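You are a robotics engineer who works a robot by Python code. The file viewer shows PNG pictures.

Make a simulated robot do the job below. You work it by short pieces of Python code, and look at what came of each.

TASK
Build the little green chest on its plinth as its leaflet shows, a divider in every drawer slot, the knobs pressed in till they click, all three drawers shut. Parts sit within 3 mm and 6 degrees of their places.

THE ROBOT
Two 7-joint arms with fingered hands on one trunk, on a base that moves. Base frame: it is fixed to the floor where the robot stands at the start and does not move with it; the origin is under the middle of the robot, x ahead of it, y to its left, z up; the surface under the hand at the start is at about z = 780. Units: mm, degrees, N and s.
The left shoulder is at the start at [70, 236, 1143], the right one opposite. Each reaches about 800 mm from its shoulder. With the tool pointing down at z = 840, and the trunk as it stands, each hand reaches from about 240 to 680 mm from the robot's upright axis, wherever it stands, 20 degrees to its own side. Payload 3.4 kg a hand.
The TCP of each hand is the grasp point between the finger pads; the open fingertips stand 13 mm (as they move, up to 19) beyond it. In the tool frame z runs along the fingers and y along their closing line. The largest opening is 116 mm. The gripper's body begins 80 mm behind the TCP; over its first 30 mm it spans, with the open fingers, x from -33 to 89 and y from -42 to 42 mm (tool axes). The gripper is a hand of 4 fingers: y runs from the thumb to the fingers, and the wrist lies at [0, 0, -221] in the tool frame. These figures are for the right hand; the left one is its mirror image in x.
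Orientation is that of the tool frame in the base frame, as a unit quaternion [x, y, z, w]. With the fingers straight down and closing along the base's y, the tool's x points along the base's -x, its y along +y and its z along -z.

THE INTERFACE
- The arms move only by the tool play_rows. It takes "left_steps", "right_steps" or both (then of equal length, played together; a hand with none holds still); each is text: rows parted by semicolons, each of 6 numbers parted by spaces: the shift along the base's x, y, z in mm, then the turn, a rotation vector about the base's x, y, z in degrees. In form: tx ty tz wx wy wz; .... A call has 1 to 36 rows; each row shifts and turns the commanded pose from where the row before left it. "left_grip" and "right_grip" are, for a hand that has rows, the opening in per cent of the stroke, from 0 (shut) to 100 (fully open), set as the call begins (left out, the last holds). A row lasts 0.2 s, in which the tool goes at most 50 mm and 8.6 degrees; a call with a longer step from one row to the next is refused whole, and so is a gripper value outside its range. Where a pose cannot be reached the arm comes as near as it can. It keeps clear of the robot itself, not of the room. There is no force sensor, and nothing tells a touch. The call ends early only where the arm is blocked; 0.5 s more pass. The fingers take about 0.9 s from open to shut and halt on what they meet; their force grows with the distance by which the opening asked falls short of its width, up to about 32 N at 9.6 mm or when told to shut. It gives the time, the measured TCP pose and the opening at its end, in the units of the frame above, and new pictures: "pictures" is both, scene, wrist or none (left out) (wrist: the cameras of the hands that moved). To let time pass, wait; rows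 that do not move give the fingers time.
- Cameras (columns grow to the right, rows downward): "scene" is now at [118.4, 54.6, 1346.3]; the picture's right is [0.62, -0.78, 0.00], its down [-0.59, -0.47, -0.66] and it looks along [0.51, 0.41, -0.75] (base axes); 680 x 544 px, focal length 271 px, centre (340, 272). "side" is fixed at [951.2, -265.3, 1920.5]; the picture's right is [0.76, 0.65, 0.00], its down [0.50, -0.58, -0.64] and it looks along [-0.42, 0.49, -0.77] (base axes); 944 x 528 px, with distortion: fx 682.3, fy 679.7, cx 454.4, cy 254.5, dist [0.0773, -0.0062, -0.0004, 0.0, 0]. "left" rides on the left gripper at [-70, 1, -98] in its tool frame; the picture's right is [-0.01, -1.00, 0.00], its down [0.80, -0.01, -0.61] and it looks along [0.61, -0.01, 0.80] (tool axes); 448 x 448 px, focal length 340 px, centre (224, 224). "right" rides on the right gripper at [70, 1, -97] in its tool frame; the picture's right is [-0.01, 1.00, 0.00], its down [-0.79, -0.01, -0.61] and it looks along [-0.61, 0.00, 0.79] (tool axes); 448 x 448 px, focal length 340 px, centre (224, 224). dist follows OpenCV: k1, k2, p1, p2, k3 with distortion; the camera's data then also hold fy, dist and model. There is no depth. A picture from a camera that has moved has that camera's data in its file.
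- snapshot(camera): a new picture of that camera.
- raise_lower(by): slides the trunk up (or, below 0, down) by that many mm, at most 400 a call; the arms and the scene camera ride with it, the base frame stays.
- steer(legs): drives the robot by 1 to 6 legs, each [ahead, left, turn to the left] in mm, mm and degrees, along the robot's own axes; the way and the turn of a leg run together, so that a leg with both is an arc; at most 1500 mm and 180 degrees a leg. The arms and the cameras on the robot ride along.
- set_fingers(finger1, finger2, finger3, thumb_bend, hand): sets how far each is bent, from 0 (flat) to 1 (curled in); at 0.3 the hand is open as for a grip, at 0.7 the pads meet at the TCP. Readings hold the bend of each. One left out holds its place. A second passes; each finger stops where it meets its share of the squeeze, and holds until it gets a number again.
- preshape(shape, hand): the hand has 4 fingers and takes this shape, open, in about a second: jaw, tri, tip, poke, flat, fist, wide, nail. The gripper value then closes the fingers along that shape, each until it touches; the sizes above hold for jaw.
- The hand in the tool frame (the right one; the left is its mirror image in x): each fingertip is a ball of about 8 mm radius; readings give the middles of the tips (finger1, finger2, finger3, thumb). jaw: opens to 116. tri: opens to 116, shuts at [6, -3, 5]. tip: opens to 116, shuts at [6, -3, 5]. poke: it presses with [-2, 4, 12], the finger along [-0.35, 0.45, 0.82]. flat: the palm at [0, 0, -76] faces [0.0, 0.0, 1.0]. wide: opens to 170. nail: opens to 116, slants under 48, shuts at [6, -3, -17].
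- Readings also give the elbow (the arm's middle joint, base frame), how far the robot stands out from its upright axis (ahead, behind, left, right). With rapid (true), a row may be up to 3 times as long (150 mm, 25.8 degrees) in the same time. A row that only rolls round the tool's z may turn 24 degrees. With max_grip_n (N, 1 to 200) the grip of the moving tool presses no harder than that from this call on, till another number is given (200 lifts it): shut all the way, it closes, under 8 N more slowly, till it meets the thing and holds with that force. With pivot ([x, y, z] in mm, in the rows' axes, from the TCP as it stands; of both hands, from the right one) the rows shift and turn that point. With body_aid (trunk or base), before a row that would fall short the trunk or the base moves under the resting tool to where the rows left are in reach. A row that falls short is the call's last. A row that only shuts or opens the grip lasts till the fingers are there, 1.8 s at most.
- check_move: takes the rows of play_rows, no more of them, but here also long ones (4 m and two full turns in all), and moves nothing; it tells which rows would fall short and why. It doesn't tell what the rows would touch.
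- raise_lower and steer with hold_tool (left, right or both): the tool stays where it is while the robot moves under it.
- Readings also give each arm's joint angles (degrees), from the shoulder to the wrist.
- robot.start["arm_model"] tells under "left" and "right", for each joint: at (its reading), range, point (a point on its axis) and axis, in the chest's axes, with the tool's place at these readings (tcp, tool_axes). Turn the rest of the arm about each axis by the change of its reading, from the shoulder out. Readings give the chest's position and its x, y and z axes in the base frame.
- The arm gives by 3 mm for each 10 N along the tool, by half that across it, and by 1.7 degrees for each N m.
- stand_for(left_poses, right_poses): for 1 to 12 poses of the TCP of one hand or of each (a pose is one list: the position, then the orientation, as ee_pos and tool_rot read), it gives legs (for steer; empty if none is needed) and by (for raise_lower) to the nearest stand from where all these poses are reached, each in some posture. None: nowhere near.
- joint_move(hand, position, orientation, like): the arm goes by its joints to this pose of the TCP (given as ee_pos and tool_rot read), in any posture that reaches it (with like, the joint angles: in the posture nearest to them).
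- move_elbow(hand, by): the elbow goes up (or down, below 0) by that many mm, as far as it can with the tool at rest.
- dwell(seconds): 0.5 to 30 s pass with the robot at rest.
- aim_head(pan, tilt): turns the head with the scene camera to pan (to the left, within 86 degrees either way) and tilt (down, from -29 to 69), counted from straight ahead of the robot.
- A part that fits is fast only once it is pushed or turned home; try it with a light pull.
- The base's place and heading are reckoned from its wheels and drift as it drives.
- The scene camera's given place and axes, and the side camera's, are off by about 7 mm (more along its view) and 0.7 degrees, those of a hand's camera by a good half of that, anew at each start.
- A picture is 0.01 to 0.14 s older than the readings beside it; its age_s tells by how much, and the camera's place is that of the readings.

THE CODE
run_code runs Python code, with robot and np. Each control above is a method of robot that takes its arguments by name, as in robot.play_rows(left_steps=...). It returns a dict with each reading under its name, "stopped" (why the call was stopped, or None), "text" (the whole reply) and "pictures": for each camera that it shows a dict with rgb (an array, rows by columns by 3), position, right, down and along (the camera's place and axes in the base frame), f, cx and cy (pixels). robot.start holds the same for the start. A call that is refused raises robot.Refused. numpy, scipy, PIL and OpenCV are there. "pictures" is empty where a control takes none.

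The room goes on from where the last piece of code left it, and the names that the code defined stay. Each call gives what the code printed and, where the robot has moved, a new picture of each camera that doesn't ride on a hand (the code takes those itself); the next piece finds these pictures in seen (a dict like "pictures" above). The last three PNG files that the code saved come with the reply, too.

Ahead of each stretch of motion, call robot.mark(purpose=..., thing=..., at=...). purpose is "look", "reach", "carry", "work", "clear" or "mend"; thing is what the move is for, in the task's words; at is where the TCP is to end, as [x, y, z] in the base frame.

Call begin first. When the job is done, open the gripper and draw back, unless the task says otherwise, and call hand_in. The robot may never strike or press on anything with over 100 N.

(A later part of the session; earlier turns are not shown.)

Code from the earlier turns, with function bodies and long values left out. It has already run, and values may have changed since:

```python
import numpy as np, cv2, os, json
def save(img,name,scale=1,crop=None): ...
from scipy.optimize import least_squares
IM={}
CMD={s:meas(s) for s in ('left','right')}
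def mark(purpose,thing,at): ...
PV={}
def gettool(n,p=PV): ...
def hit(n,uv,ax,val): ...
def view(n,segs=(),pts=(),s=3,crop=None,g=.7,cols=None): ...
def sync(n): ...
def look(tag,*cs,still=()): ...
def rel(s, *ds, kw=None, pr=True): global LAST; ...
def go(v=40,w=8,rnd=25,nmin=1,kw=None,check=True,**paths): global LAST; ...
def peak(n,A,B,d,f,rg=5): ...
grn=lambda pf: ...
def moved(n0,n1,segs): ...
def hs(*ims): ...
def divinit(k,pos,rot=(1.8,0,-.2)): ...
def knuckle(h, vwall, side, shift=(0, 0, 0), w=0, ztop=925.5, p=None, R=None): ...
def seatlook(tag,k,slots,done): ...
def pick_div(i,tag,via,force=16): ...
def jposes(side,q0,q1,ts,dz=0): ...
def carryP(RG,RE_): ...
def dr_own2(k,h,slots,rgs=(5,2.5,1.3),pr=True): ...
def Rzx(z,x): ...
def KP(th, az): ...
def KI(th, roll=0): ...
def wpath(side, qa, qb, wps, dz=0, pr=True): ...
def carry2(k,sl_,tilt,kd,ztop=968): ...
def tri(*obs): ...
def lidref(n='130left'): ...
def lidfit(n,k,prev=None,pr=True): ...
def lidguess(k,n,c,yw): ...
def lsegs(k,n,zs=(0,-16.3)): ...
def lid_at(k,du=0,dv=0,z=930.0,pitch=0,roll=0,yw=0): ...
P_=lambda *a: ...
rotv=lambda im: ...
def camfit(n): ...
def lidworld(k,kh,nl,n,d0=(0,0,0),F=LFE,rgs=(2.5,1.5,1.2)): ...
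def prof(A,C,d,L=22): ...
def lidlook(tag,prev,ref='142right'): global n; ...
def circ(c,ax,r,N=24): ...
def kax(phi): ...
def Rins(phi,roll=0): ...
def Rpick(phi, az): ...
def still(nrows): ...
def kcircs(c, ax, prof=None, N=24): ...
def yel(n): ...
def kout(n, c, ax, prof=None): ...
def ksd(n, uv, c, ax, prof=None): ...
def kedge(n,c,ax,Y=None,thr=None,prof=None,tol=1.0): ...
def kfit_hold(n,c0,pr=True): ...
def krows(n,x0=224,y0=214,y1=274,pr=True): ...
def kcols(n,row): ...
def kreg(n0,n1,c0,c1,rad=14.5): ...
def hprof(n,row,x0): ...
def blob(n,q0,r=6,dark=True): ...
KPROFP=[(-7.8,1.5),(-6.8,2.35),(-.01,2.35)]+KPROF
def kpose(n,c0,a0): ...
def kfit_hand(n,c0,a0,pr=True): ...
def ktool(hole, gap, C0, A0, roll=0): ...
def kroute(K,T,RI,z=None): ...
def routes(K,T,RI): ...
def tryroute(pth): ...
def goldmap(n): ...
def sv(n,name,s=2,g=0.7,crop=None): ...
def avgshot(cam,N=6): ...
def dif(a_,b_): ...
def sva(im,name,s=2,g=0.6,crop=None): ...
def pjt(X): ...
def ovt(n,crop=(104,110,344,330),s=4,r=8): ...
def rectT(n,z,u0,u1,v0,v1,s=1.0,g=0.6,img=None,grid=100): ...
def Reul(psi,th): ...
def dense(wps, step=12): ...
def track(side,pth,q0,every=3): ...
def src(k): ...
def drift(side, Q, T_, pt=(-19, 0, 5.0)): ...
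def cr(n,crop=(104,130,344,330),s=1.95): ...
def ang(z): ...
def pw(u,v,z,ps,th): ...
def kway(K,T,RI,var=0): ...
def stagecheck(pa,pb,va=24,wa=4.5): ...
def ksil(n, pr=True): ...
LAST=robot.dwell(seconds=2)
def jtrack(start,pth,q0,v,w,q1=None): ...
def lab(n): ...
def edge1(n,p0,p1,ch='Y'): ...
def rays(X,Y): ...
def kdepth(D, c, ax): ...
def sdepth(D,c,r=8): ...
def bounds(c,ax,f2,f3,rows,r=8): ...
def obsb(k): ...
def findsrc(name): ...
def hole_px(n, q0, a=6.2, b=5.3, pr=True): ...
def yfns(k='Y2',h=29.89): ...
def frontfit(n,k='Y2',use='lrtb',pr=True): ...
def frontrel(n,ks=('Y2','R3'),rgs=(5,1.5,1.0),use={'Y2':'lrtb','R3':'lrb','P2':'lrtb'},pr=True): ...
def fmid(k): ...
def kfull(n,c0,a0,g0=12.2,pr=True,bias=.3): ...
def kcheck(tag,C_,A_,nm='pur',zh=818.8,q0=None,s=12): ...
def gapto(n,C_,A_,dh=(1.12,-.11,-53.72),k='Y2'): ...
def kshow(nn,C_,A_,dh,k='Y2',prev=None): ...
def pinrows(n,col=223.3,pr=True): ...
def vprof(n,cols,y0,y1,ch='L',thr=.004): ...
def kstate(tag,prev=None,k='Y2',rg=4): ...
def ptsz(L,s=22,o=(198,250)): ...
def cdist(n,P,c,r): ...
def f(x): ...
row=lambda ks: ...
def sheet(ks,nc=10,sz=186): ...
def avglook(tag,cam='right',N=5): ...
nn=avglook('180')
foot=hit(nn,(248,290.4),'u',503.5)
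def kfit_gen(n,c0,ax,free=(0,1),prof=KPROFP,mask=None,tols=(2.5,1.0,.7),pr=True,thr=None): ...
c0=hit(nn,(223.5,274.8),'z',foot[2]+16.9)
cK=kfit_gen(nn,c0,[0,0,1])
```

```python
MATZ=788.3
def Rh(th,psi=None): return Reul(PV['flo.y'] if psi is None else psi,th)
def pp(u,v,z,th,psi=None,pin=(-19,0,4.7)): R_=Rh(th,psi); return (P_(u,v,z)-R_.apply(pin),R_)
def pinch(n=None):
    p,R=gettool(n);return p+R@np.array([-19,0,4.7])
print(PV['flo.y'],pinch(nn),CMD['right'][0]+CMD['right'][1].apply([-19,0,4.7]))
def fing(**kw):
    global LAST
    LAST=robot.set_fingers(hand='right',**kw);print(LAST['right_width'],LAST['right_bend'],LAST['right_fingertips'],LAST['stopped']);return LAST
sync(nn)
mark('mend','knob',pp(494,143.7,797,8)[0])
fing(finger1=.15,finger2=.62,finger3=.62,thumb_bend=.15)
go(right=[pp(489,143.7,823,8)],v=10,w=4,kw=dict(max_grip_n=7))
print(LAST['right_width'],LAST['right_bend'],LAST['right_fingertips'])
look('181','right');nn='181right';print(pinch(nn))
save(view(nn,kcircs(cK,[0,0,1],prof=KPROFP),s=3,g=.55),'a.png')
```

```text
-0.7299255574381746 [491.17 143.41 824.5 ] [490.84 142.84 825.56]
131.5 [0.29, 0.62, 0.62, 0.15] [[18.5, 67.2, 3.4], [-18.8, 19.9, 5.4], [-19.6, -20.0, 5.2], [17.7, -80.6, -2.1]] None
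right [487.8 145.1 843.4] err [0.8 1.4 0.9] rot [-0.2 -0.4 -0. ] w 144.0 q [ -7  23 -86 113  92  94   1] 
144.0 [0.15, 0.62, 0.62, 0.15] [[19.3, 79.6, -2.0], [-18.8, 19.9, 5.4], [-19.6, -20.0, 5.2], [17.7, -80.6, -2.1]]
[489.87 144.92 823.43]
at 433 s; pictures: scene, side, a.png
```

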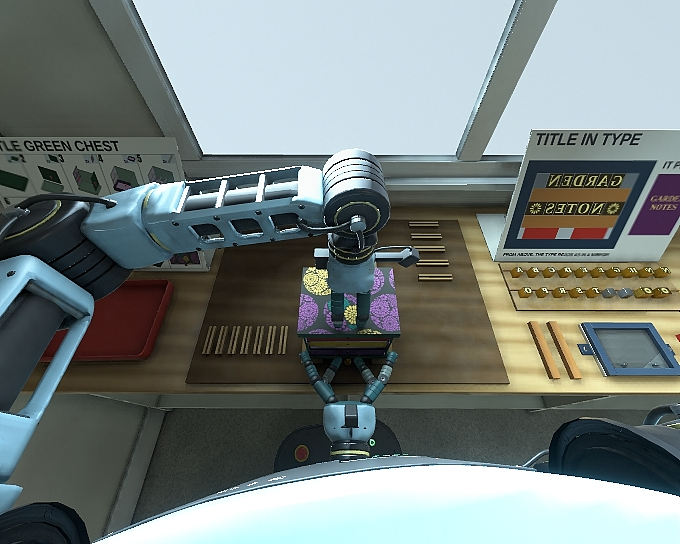

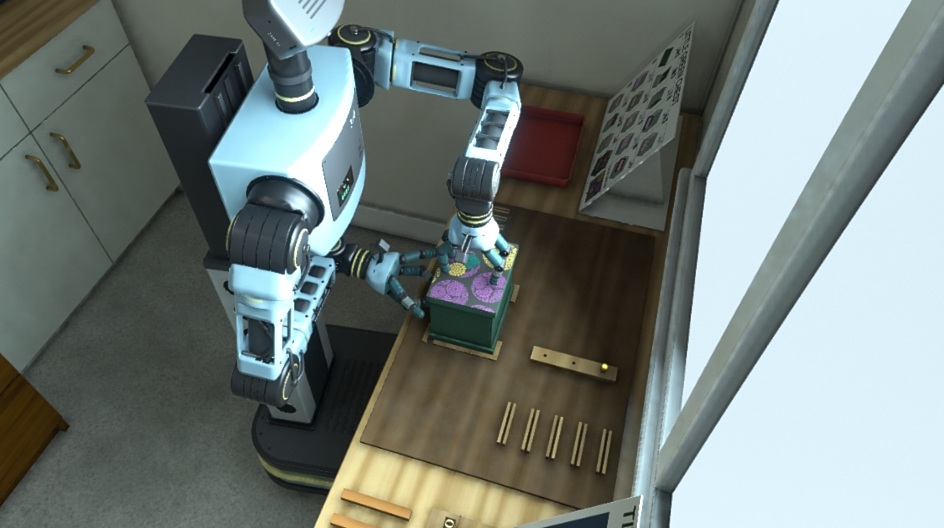

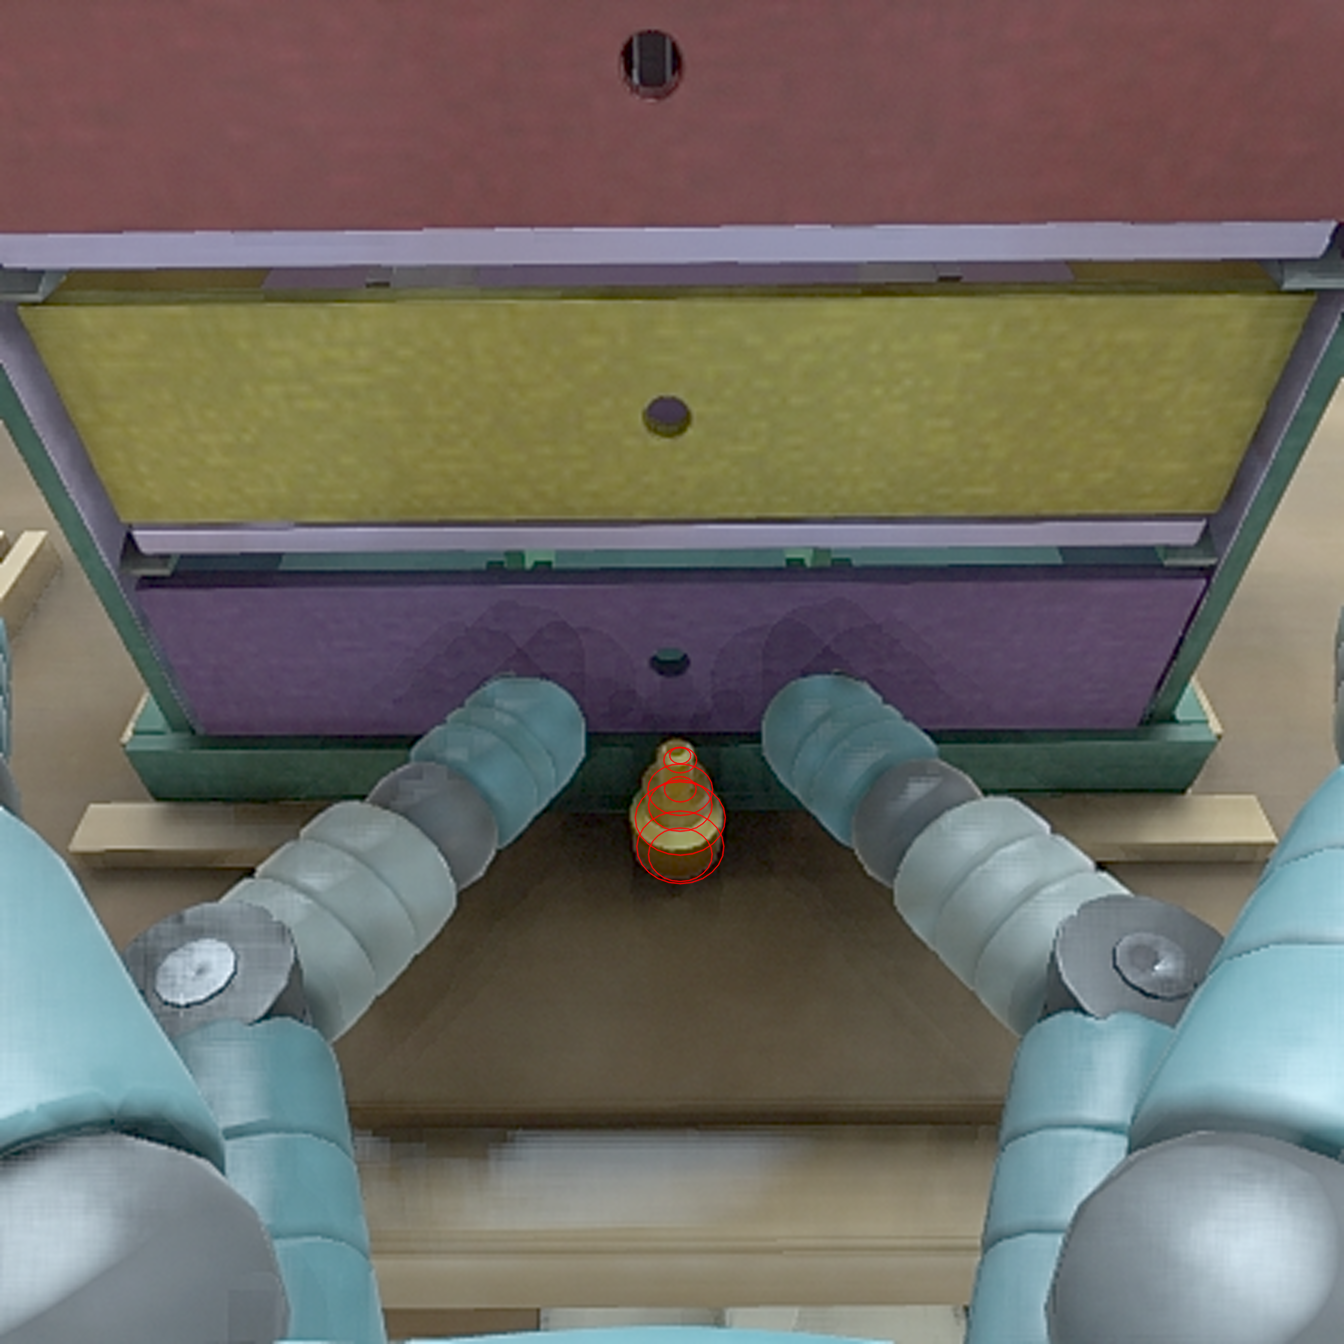

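```python
frontrel(nn,ks=('Y2',),rgs=(4,1.2,1));print(fmid('Y2'))
c181=kfit_gen(nn,cK,[0,0,1])
d=np.r_[c181[0]-2.0,c181[1],MATZ+9.2]-pinch(nn);print(d)
p,R=CMD['right']
go(right=[(p+[d[0]*.6,d[1],d[2]*.6],R),(p+d,R)],v=9,rnd=5)
nn=avglook('182',N=3);print(pinch(nn),LAST['right_fingertips'])
c182=kfit_gen(nn,c181,[0,0,1]);print('knob - pinch',(c182-[0,0,8.5]-pinch(nn)).round(2))
save(view(nn,s=3,g=.55),'a.png');save(view(nn,kcircs(c182,[0,0,1],prof=KPROFP),s=8,crop=(150,190,300,290),g=.5),'b.png')
```

```text
181right Y2 front top mid [511.47 144.77 873.42] yaw -0.26 [('Y2fl', 0.26), ('Y2fr', 0.64), ('Y2ft', 1.13), ('Y2fb', 1.45)]
[511.47 144.77 873.42]
181right shoulder [497.19 144.35 805.16] 206 res 0.04 0.26
[  5.32  -0.57 -25.93]
right [491.5 144.  816.7] err [-0.8  0.9  0.2] rot [-0.2 -0.3 -0. ] w 144.0 q [ -6  22 -86 107  93  94   6] 
[493.09 143.94 796.76] [[19.3, 79.6, -2.0], [-18.9, 19.2, 5.7], [-19.5, -18.6, 4.8], [17.7, -80.6, -2.1]]
182right shoulder [495.79 144.42 805.16] 248 res 0.02 0.25
knob - pinch [ 2.7   0.47 -0.1 ]
at 435 s; pictures: scene, side, a.png, b.png
```

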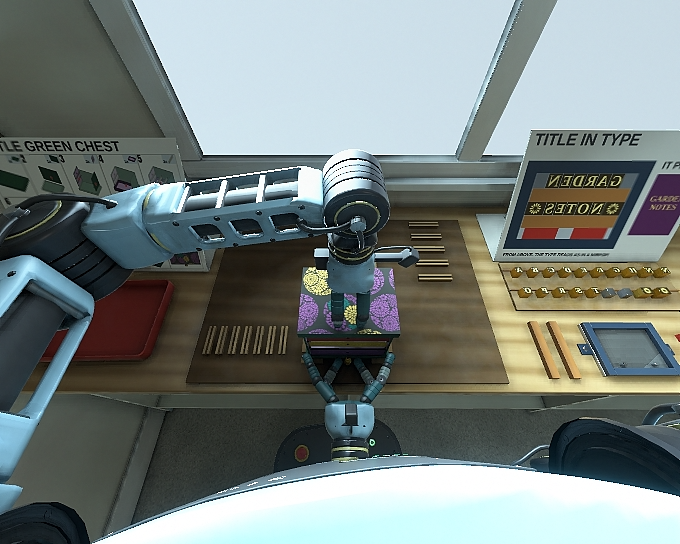

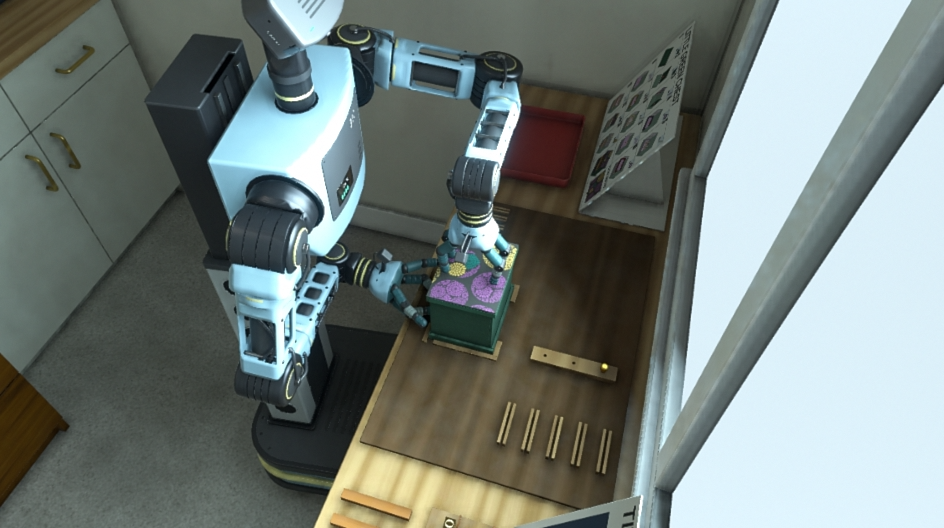

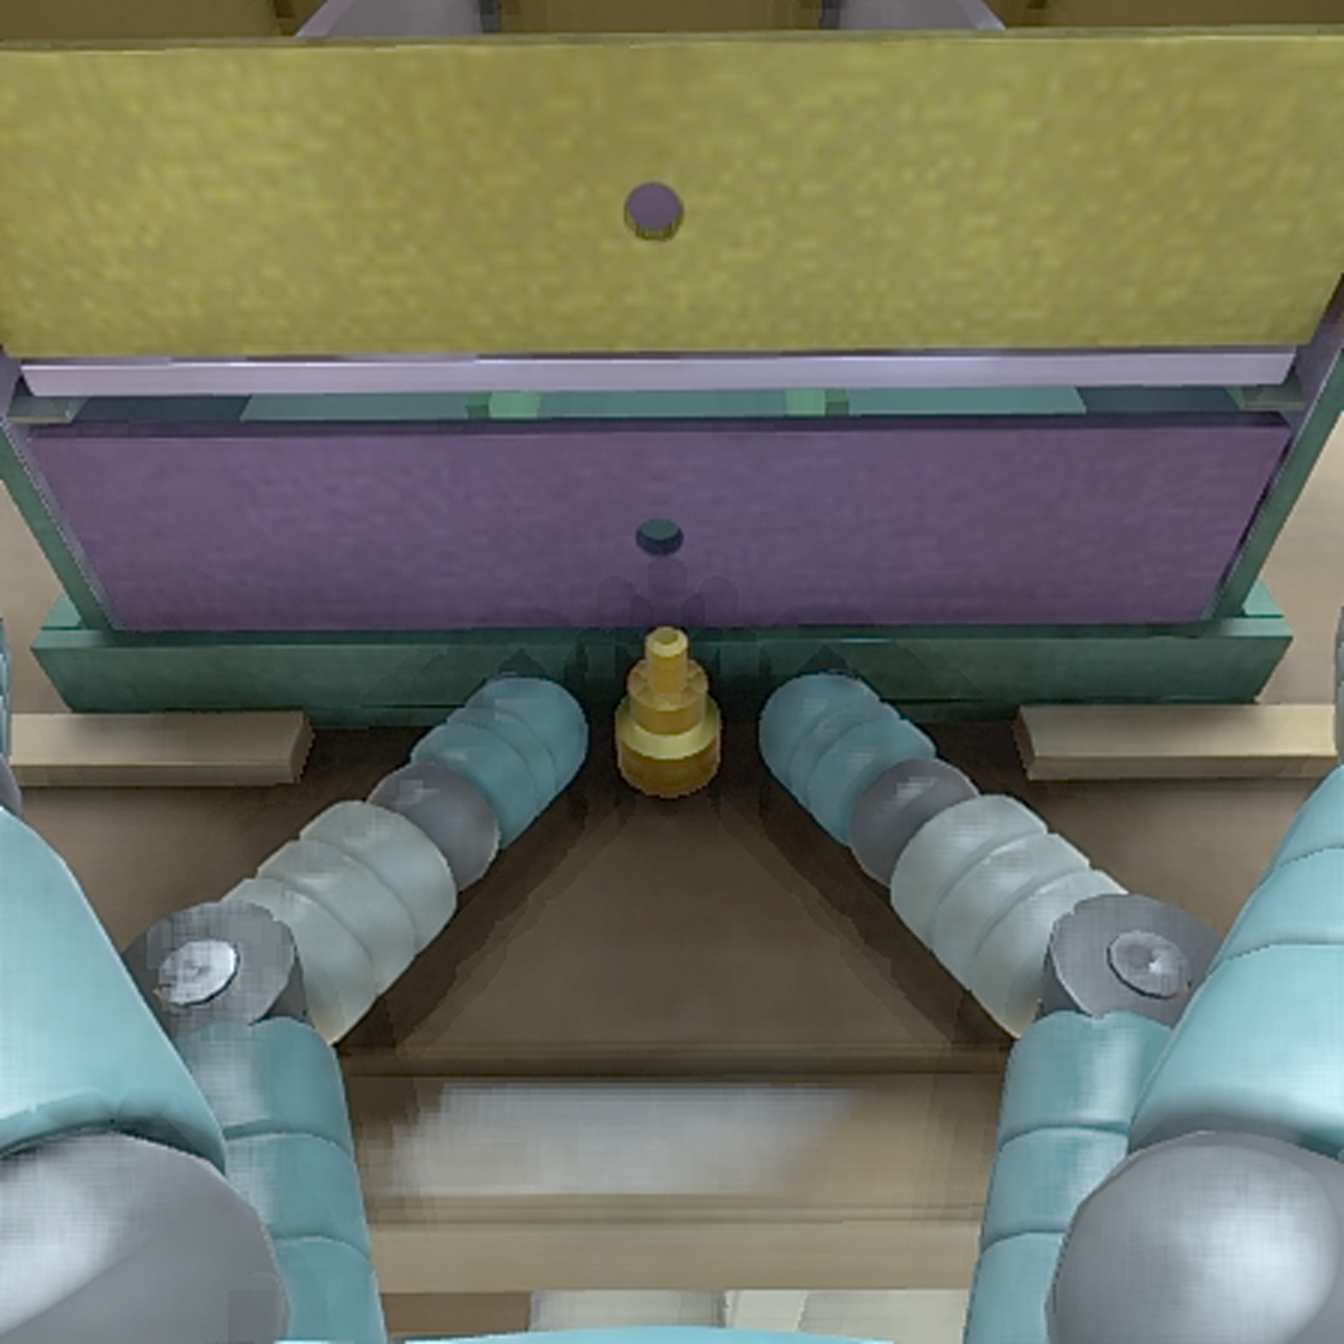

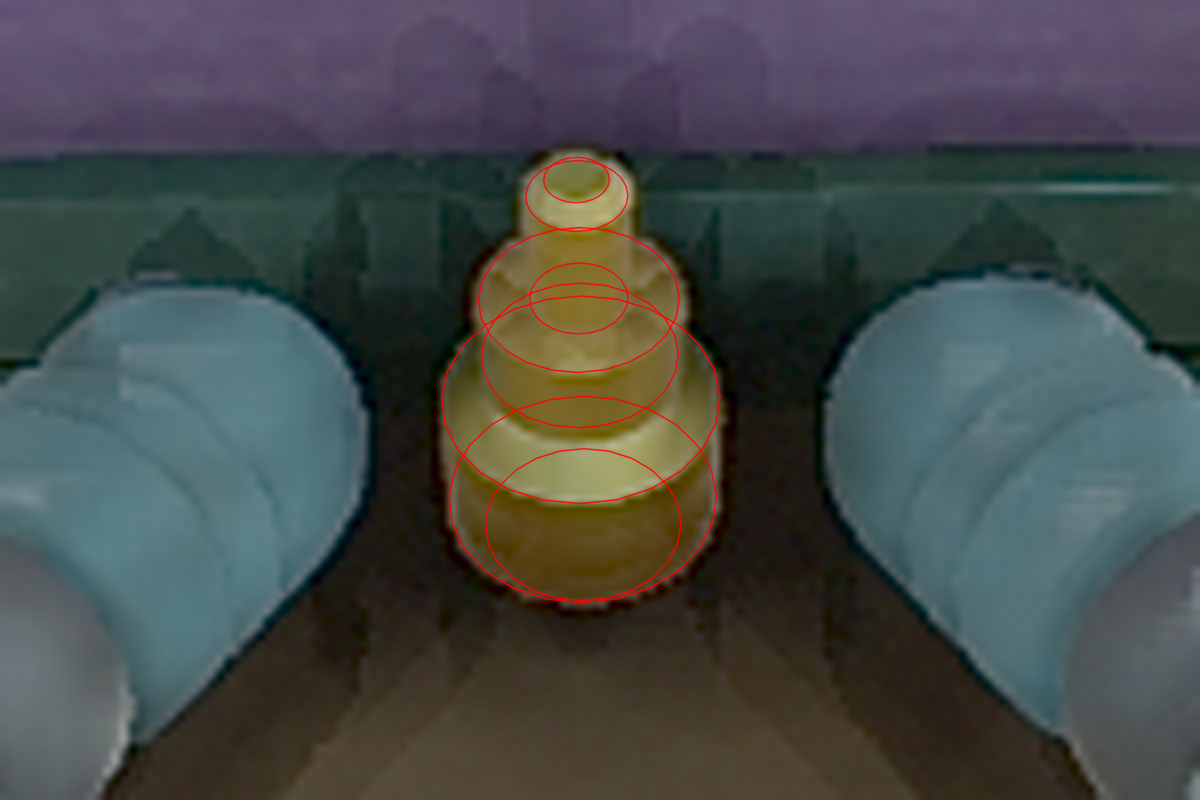

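```python
rel('right',(1.3,.2,.2))
fing(finger2=.72,finger3=.72)
nn=avglook('183',N=3);print(pinch(nn))
save(hs(view('182right',s=6,crop=(150,190,300,290),g=.5),view(nn,s=6,crop=(150,190,300,290),g=.5)),'b.png')
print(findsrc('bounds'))
```

```text
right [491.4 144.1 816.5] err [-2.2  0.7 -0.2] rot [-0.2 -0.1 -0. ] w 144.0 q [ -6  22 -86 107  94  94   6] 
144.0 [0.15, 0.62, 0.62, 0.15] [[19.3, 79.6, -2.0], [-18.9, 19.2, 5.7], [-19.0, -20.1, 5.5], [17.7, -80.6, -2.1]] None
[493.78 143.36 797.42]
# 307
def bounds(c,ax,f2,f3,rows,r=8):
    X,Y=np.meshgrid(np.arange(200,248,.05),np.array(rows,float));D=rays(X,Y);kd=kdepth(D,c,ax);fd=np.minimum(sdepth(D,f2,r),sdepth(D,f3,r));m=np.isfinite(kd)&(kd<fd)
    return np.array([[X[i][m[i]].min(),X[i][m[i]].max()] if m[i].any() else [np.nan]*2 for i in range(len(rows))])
at 437 s; pictures: scene, side, b.png
```

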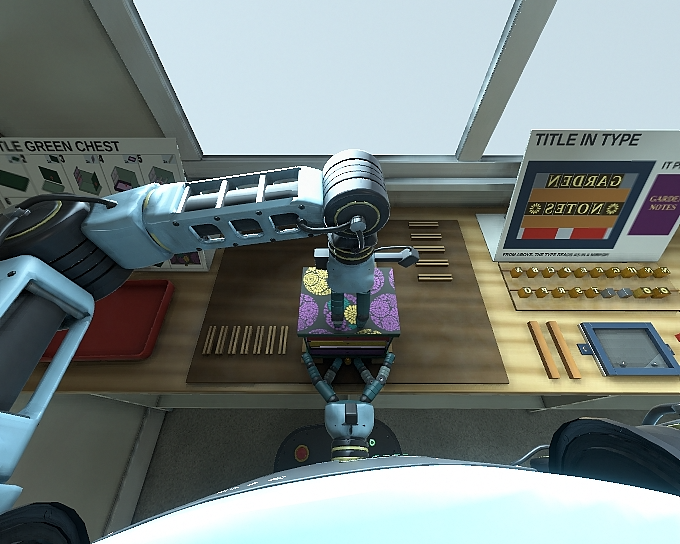

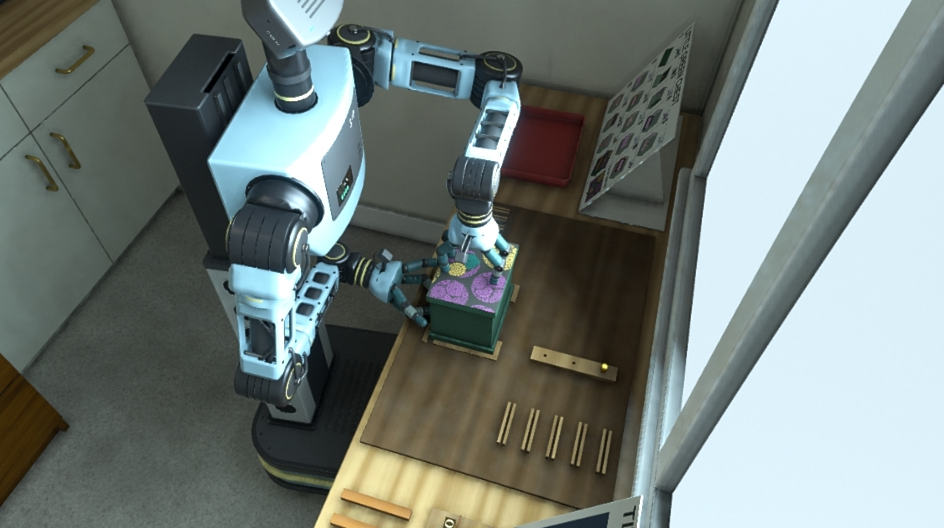

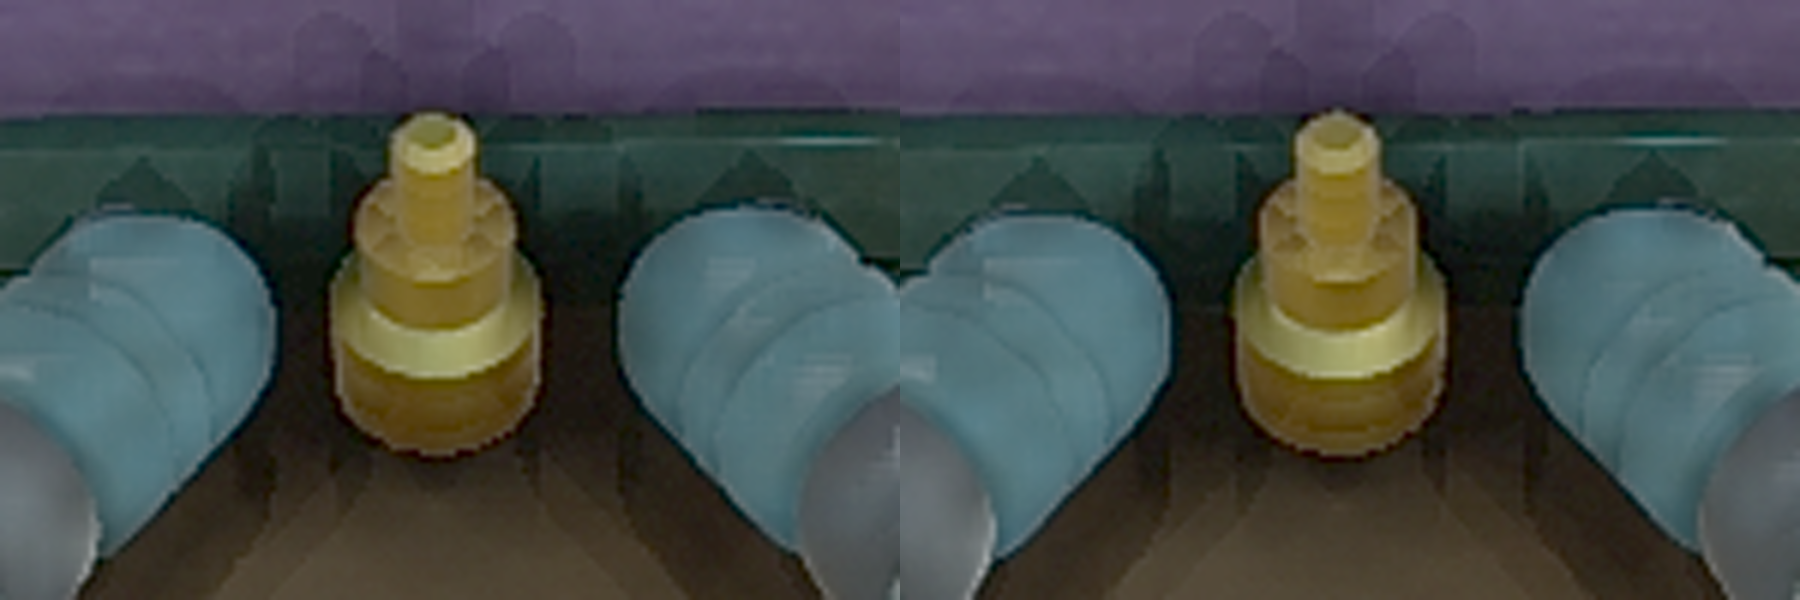

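```python
rel('right',(-1.3,0,.1),(-1.3,0,.1),(0,0,0),(0,0,0))
print(LAST['right_bend'],LAST['right_fingertips'])
nn=avglook('184',N=3);print(pinch(nn))
save(hs(view('183right',s=6,crop=(150,190,300,290),g=.5),view(nn,s=6,crop=(150,190,300,290),g=.5)),'b.png')
```

```text
right [491.4 144.2 816.3] err [ 0.4  0.9 -0.6] rot [-0.2 -0.3 -0. ] w 144.0 q [ -6  22 -86 107  93  94   6] 
[0.15, 0.62, 0.62, 0.15] [[19.3, 79.6, -2.0], [-18.9, 19.2, 5.7], [-18.8, -19.6, 4.9], [17.7, -80.6, -2.1]]
[493.31 144.08 796.5 ]
at 438 s; pictures: scene, side, b.png
```

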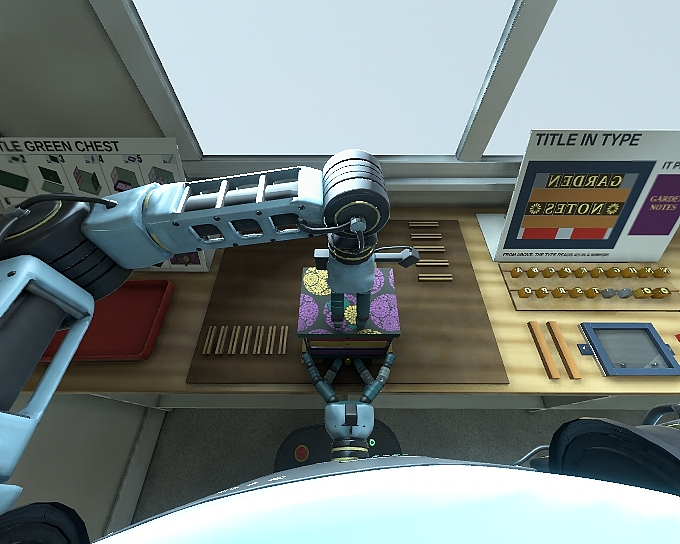

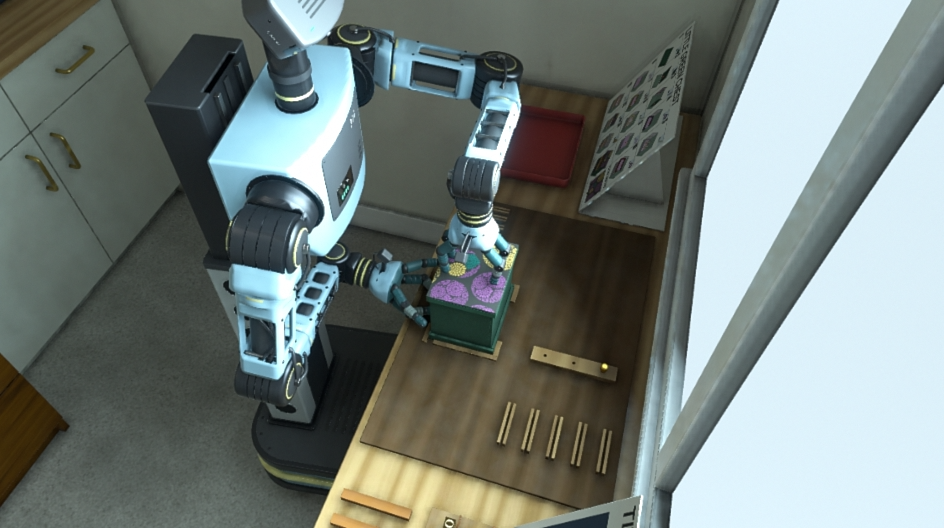

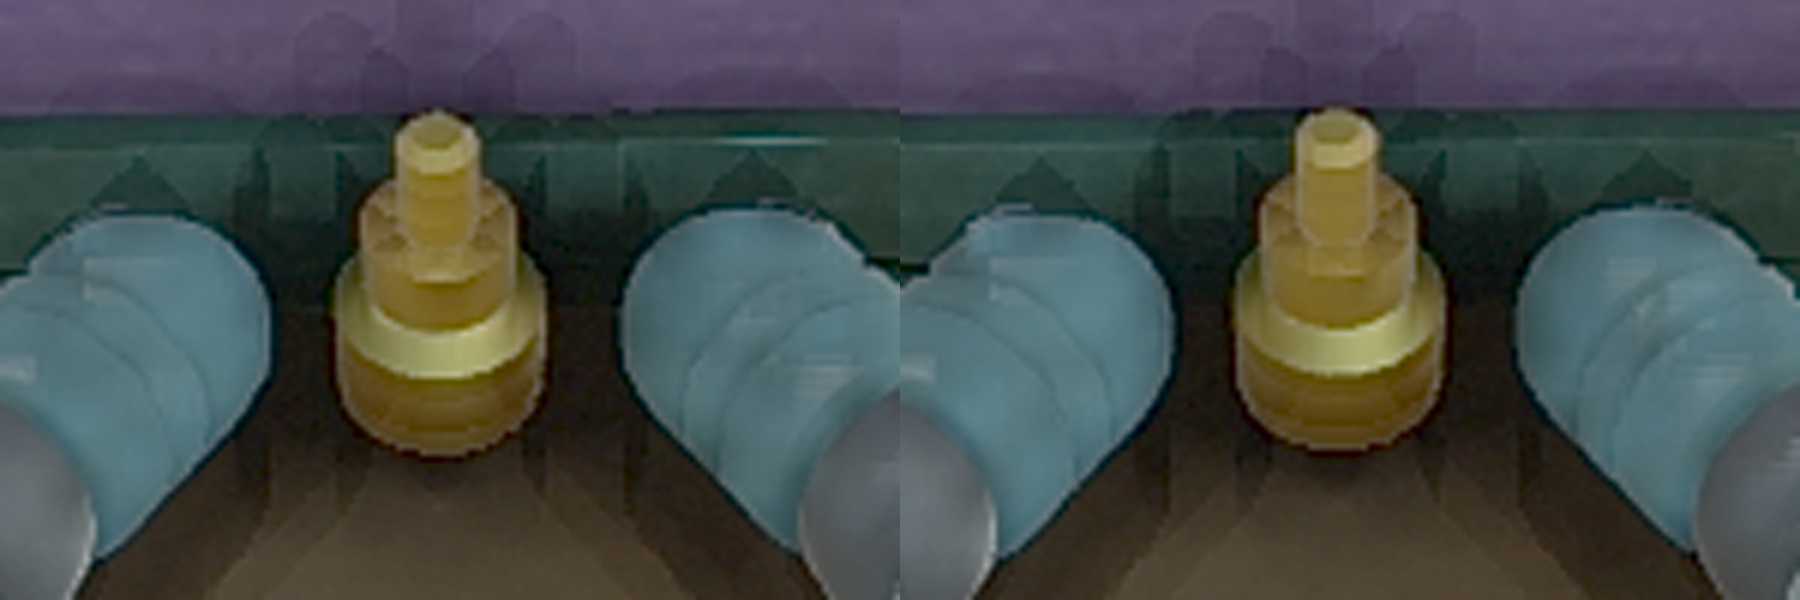

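```python
rel('right',(-.9,0,.3))
fing(finger2=.72,finger3=.72)
nn=avglook('185',N=3);print(pinch(nn))
save(hs(view('184right',s=6,crop=(150,190,300,290),g=.5),view(nn,s=6,crop=(150,190,300,290),g=.5)),'b.png')
```

```text
right [491.2 144.1 817.1] err [ 1.1  0.7 -0.1] rot [-0.3 -0.2 -0.1] w 144.0 q [ -6  22 -86 107  93  94   6] 
144.0 [0.15, 0.67, 0.65, 0.15] [[19.3, 79.6, -2.0], [-19.3, 12.3, 4.8], [-18.8, -13.5, 5.7], [17.7, -80.6, -2.1]] None
[493.   144.01 797.83]
at 441 s; pictures: scene, side, b.png
```

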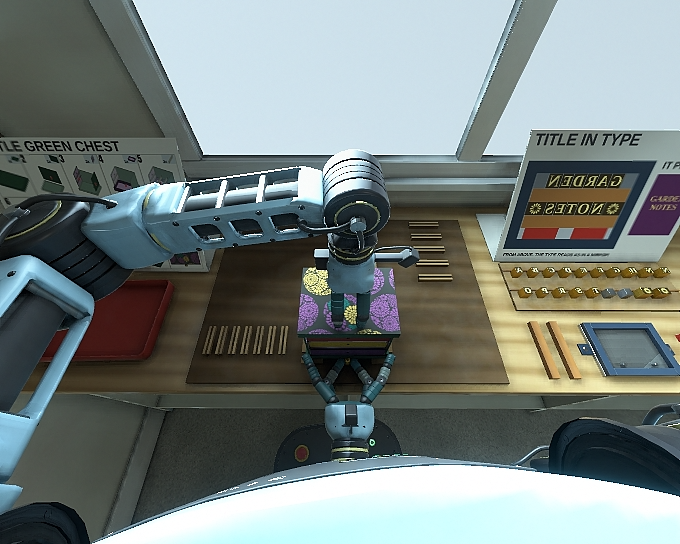

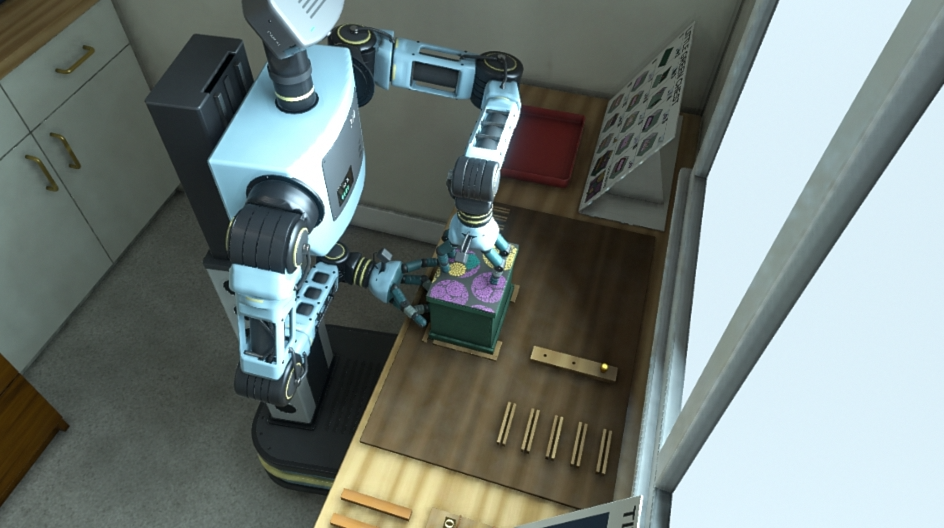

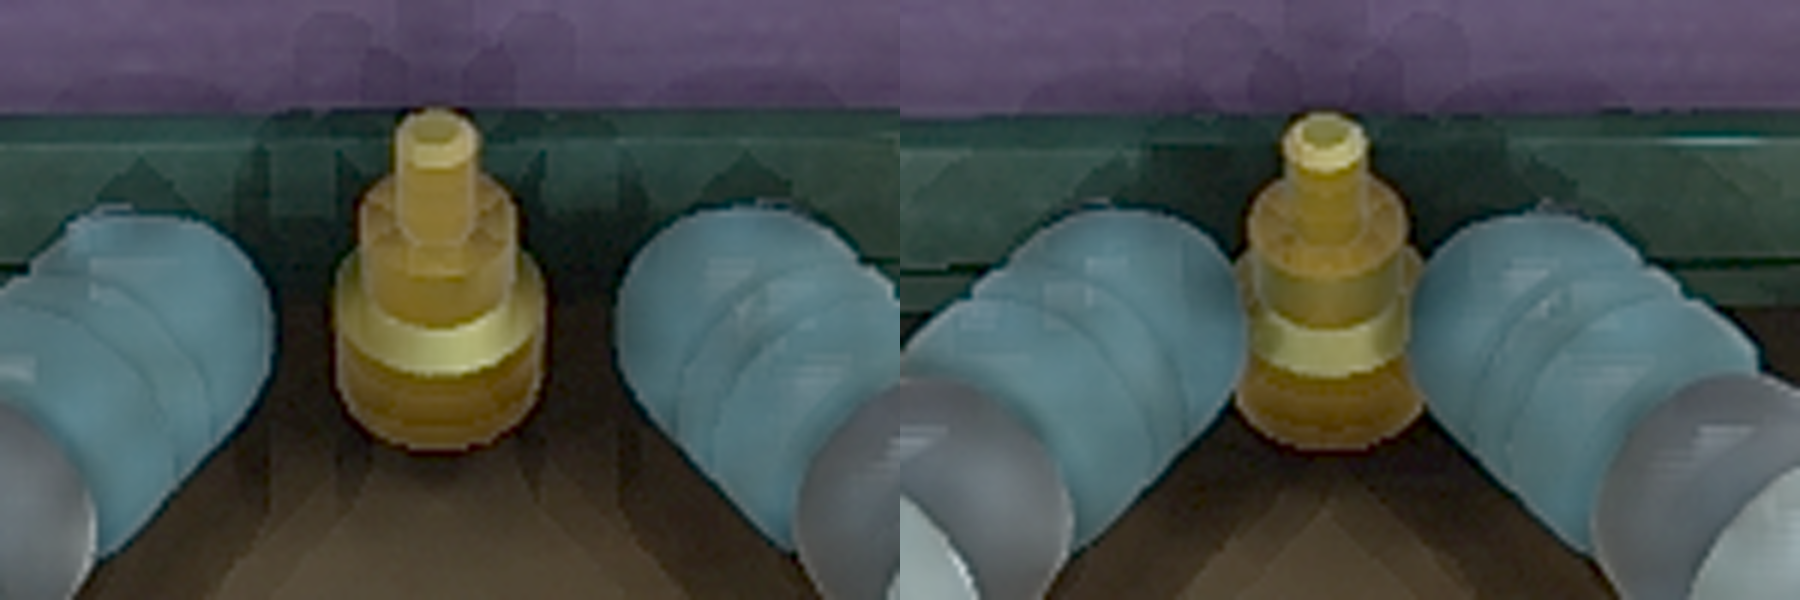

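```python
mark('mend','knob',CMD['right'][0]+[-30,0,0])
p,R=CMD['right']
go(right=[(p+[-2,0,3.5],R),(p+[-27,.3,3.5],R),(p+[-30,.4,0],R)],v=7,rnd=3)
print(LAST['right_fingertips'])
nn=avglook('186',N=3);print(pinch(nn))
save(hs(view('185right',s=6,crop=(150,190,300,290),g=.5),view(nn,s=6,crop=(150,190,300,290),g=.5)),'b.png');save(view(nn,s=3,g=.55),'a.png')
```

```text
right [460.6 143.8 818.1] err [0.5 0.  0.9] rot [-0.2 -0.4 -0. ] w 144.0 q [ -9  22 -88 106  90  96   6] 
[[19.3, 79.6, -2.0], [-18.7, 12.4, 4.4], [-18.8, -13.5, 5.7], [17.7, -80.6, -2.1]]
[463.07 144.4  798.22]
at 443 s; pictures: scene, side, b.png, a.png
```

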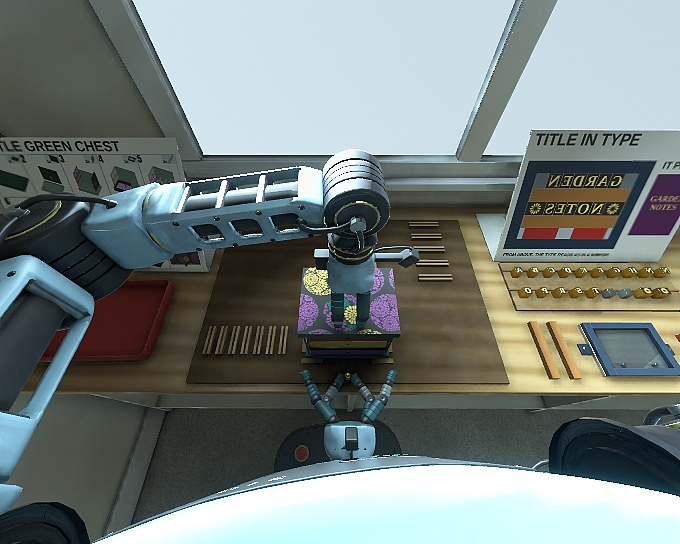

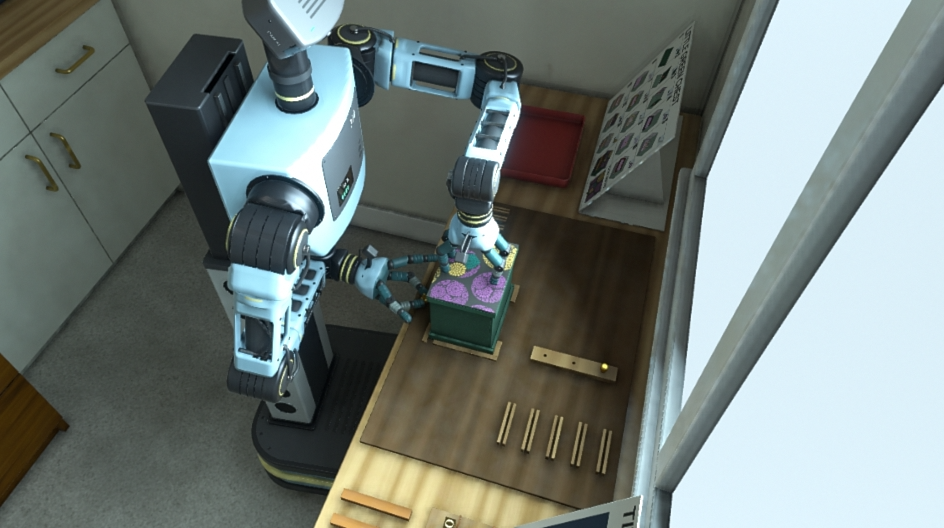

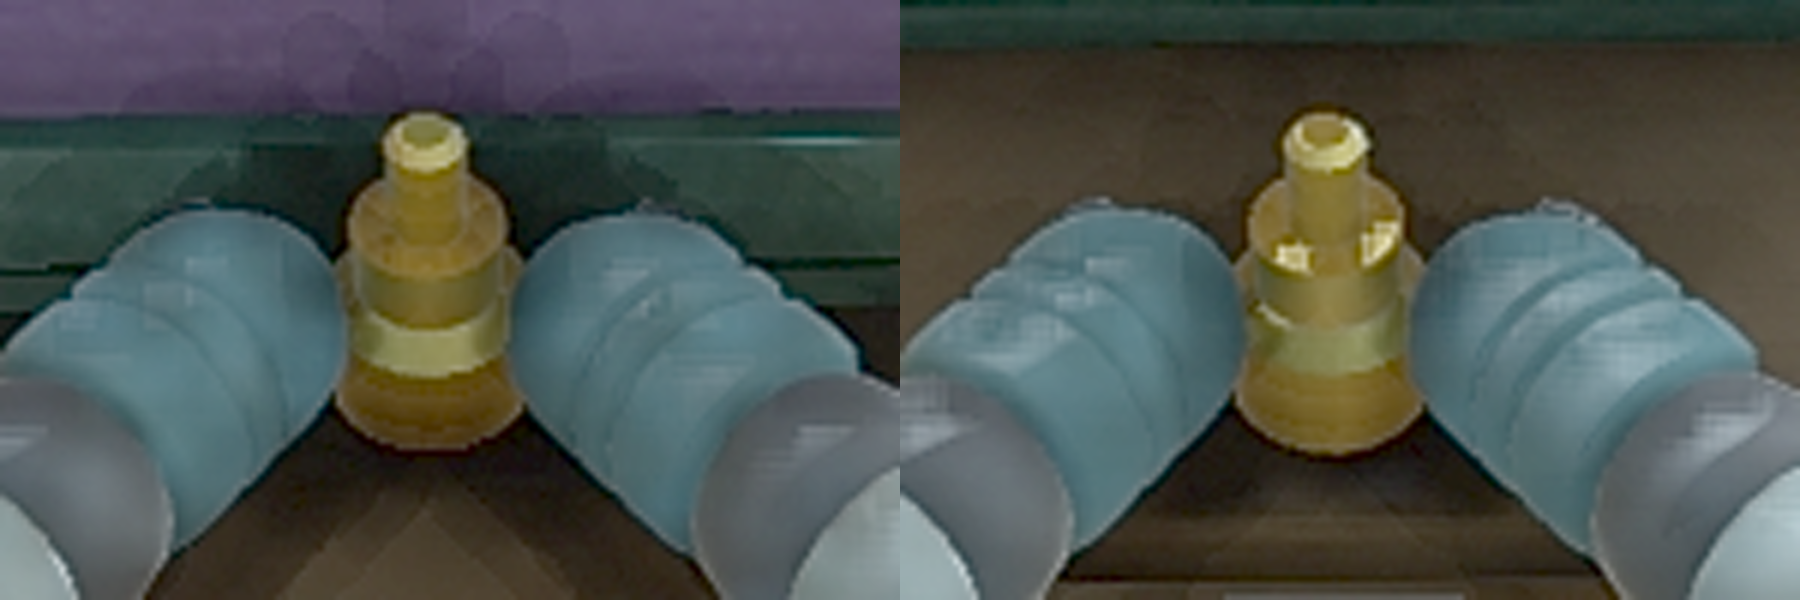

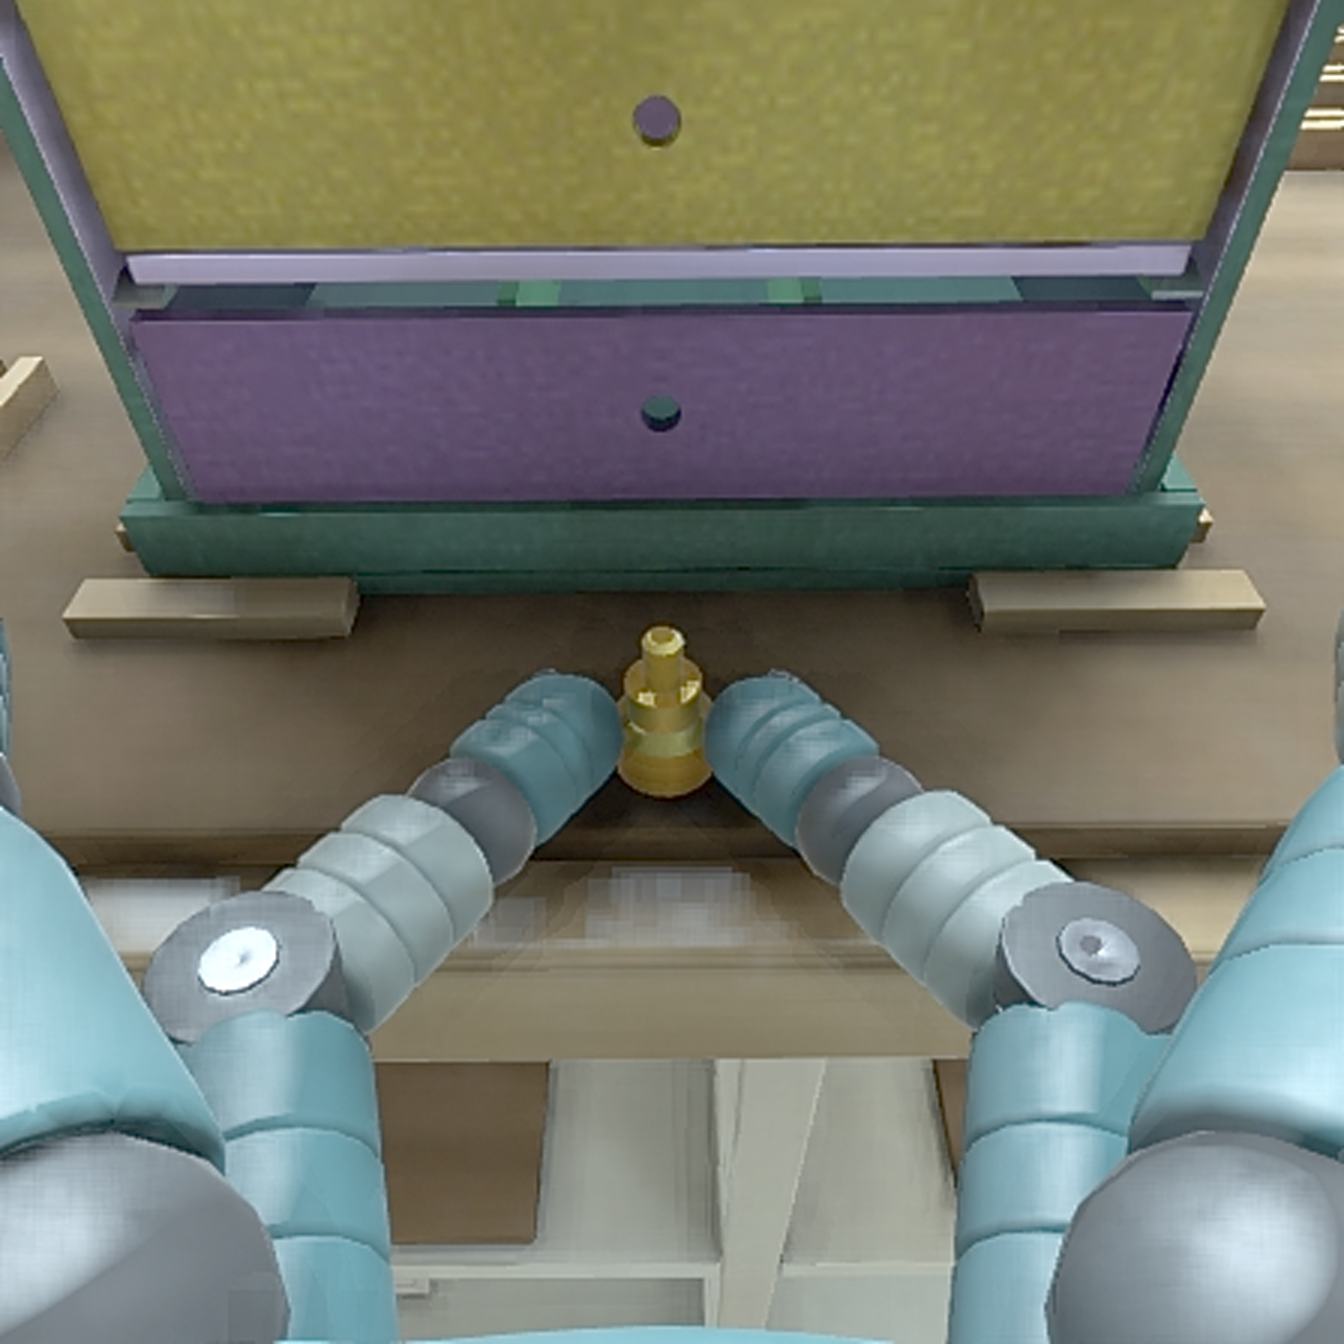

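```python
mark('mend','knob',CMD['right'][0]+[12,0,-1])
rel('right',(0,0,-1.2),(.5,0,-.8),(2,0,.3),(2.5,0,.5),(2.5,0,.4),(2.5,0,0),(2,0,-.2))
print(LAST['right_fingertips'])
nn=avglook('187',N=3);print(pinch(nn))
save(hs(view('186right',s=6,crop=(150,190,300,290),g=.5),view(nn,s=6,crop=(150,190,300,290),g=.5)),'b.png')
```

```text
right [473.2 144.5 816.1] err [ 1.1  0.7 -0.1] rot [-0.3 -0.3 -0.1] w 144.0 q [ -8  22 -87 106  91  95   6] 
[[19.3, 79.6, -2.0], [-18.7, 12.4, 4.4], [-18.8, -13.5, 5.7], [17.7, -80.6, -2.1]]
[475.08 144.21 796.82]
at 447 s; pictures: scene, side, b.png
```

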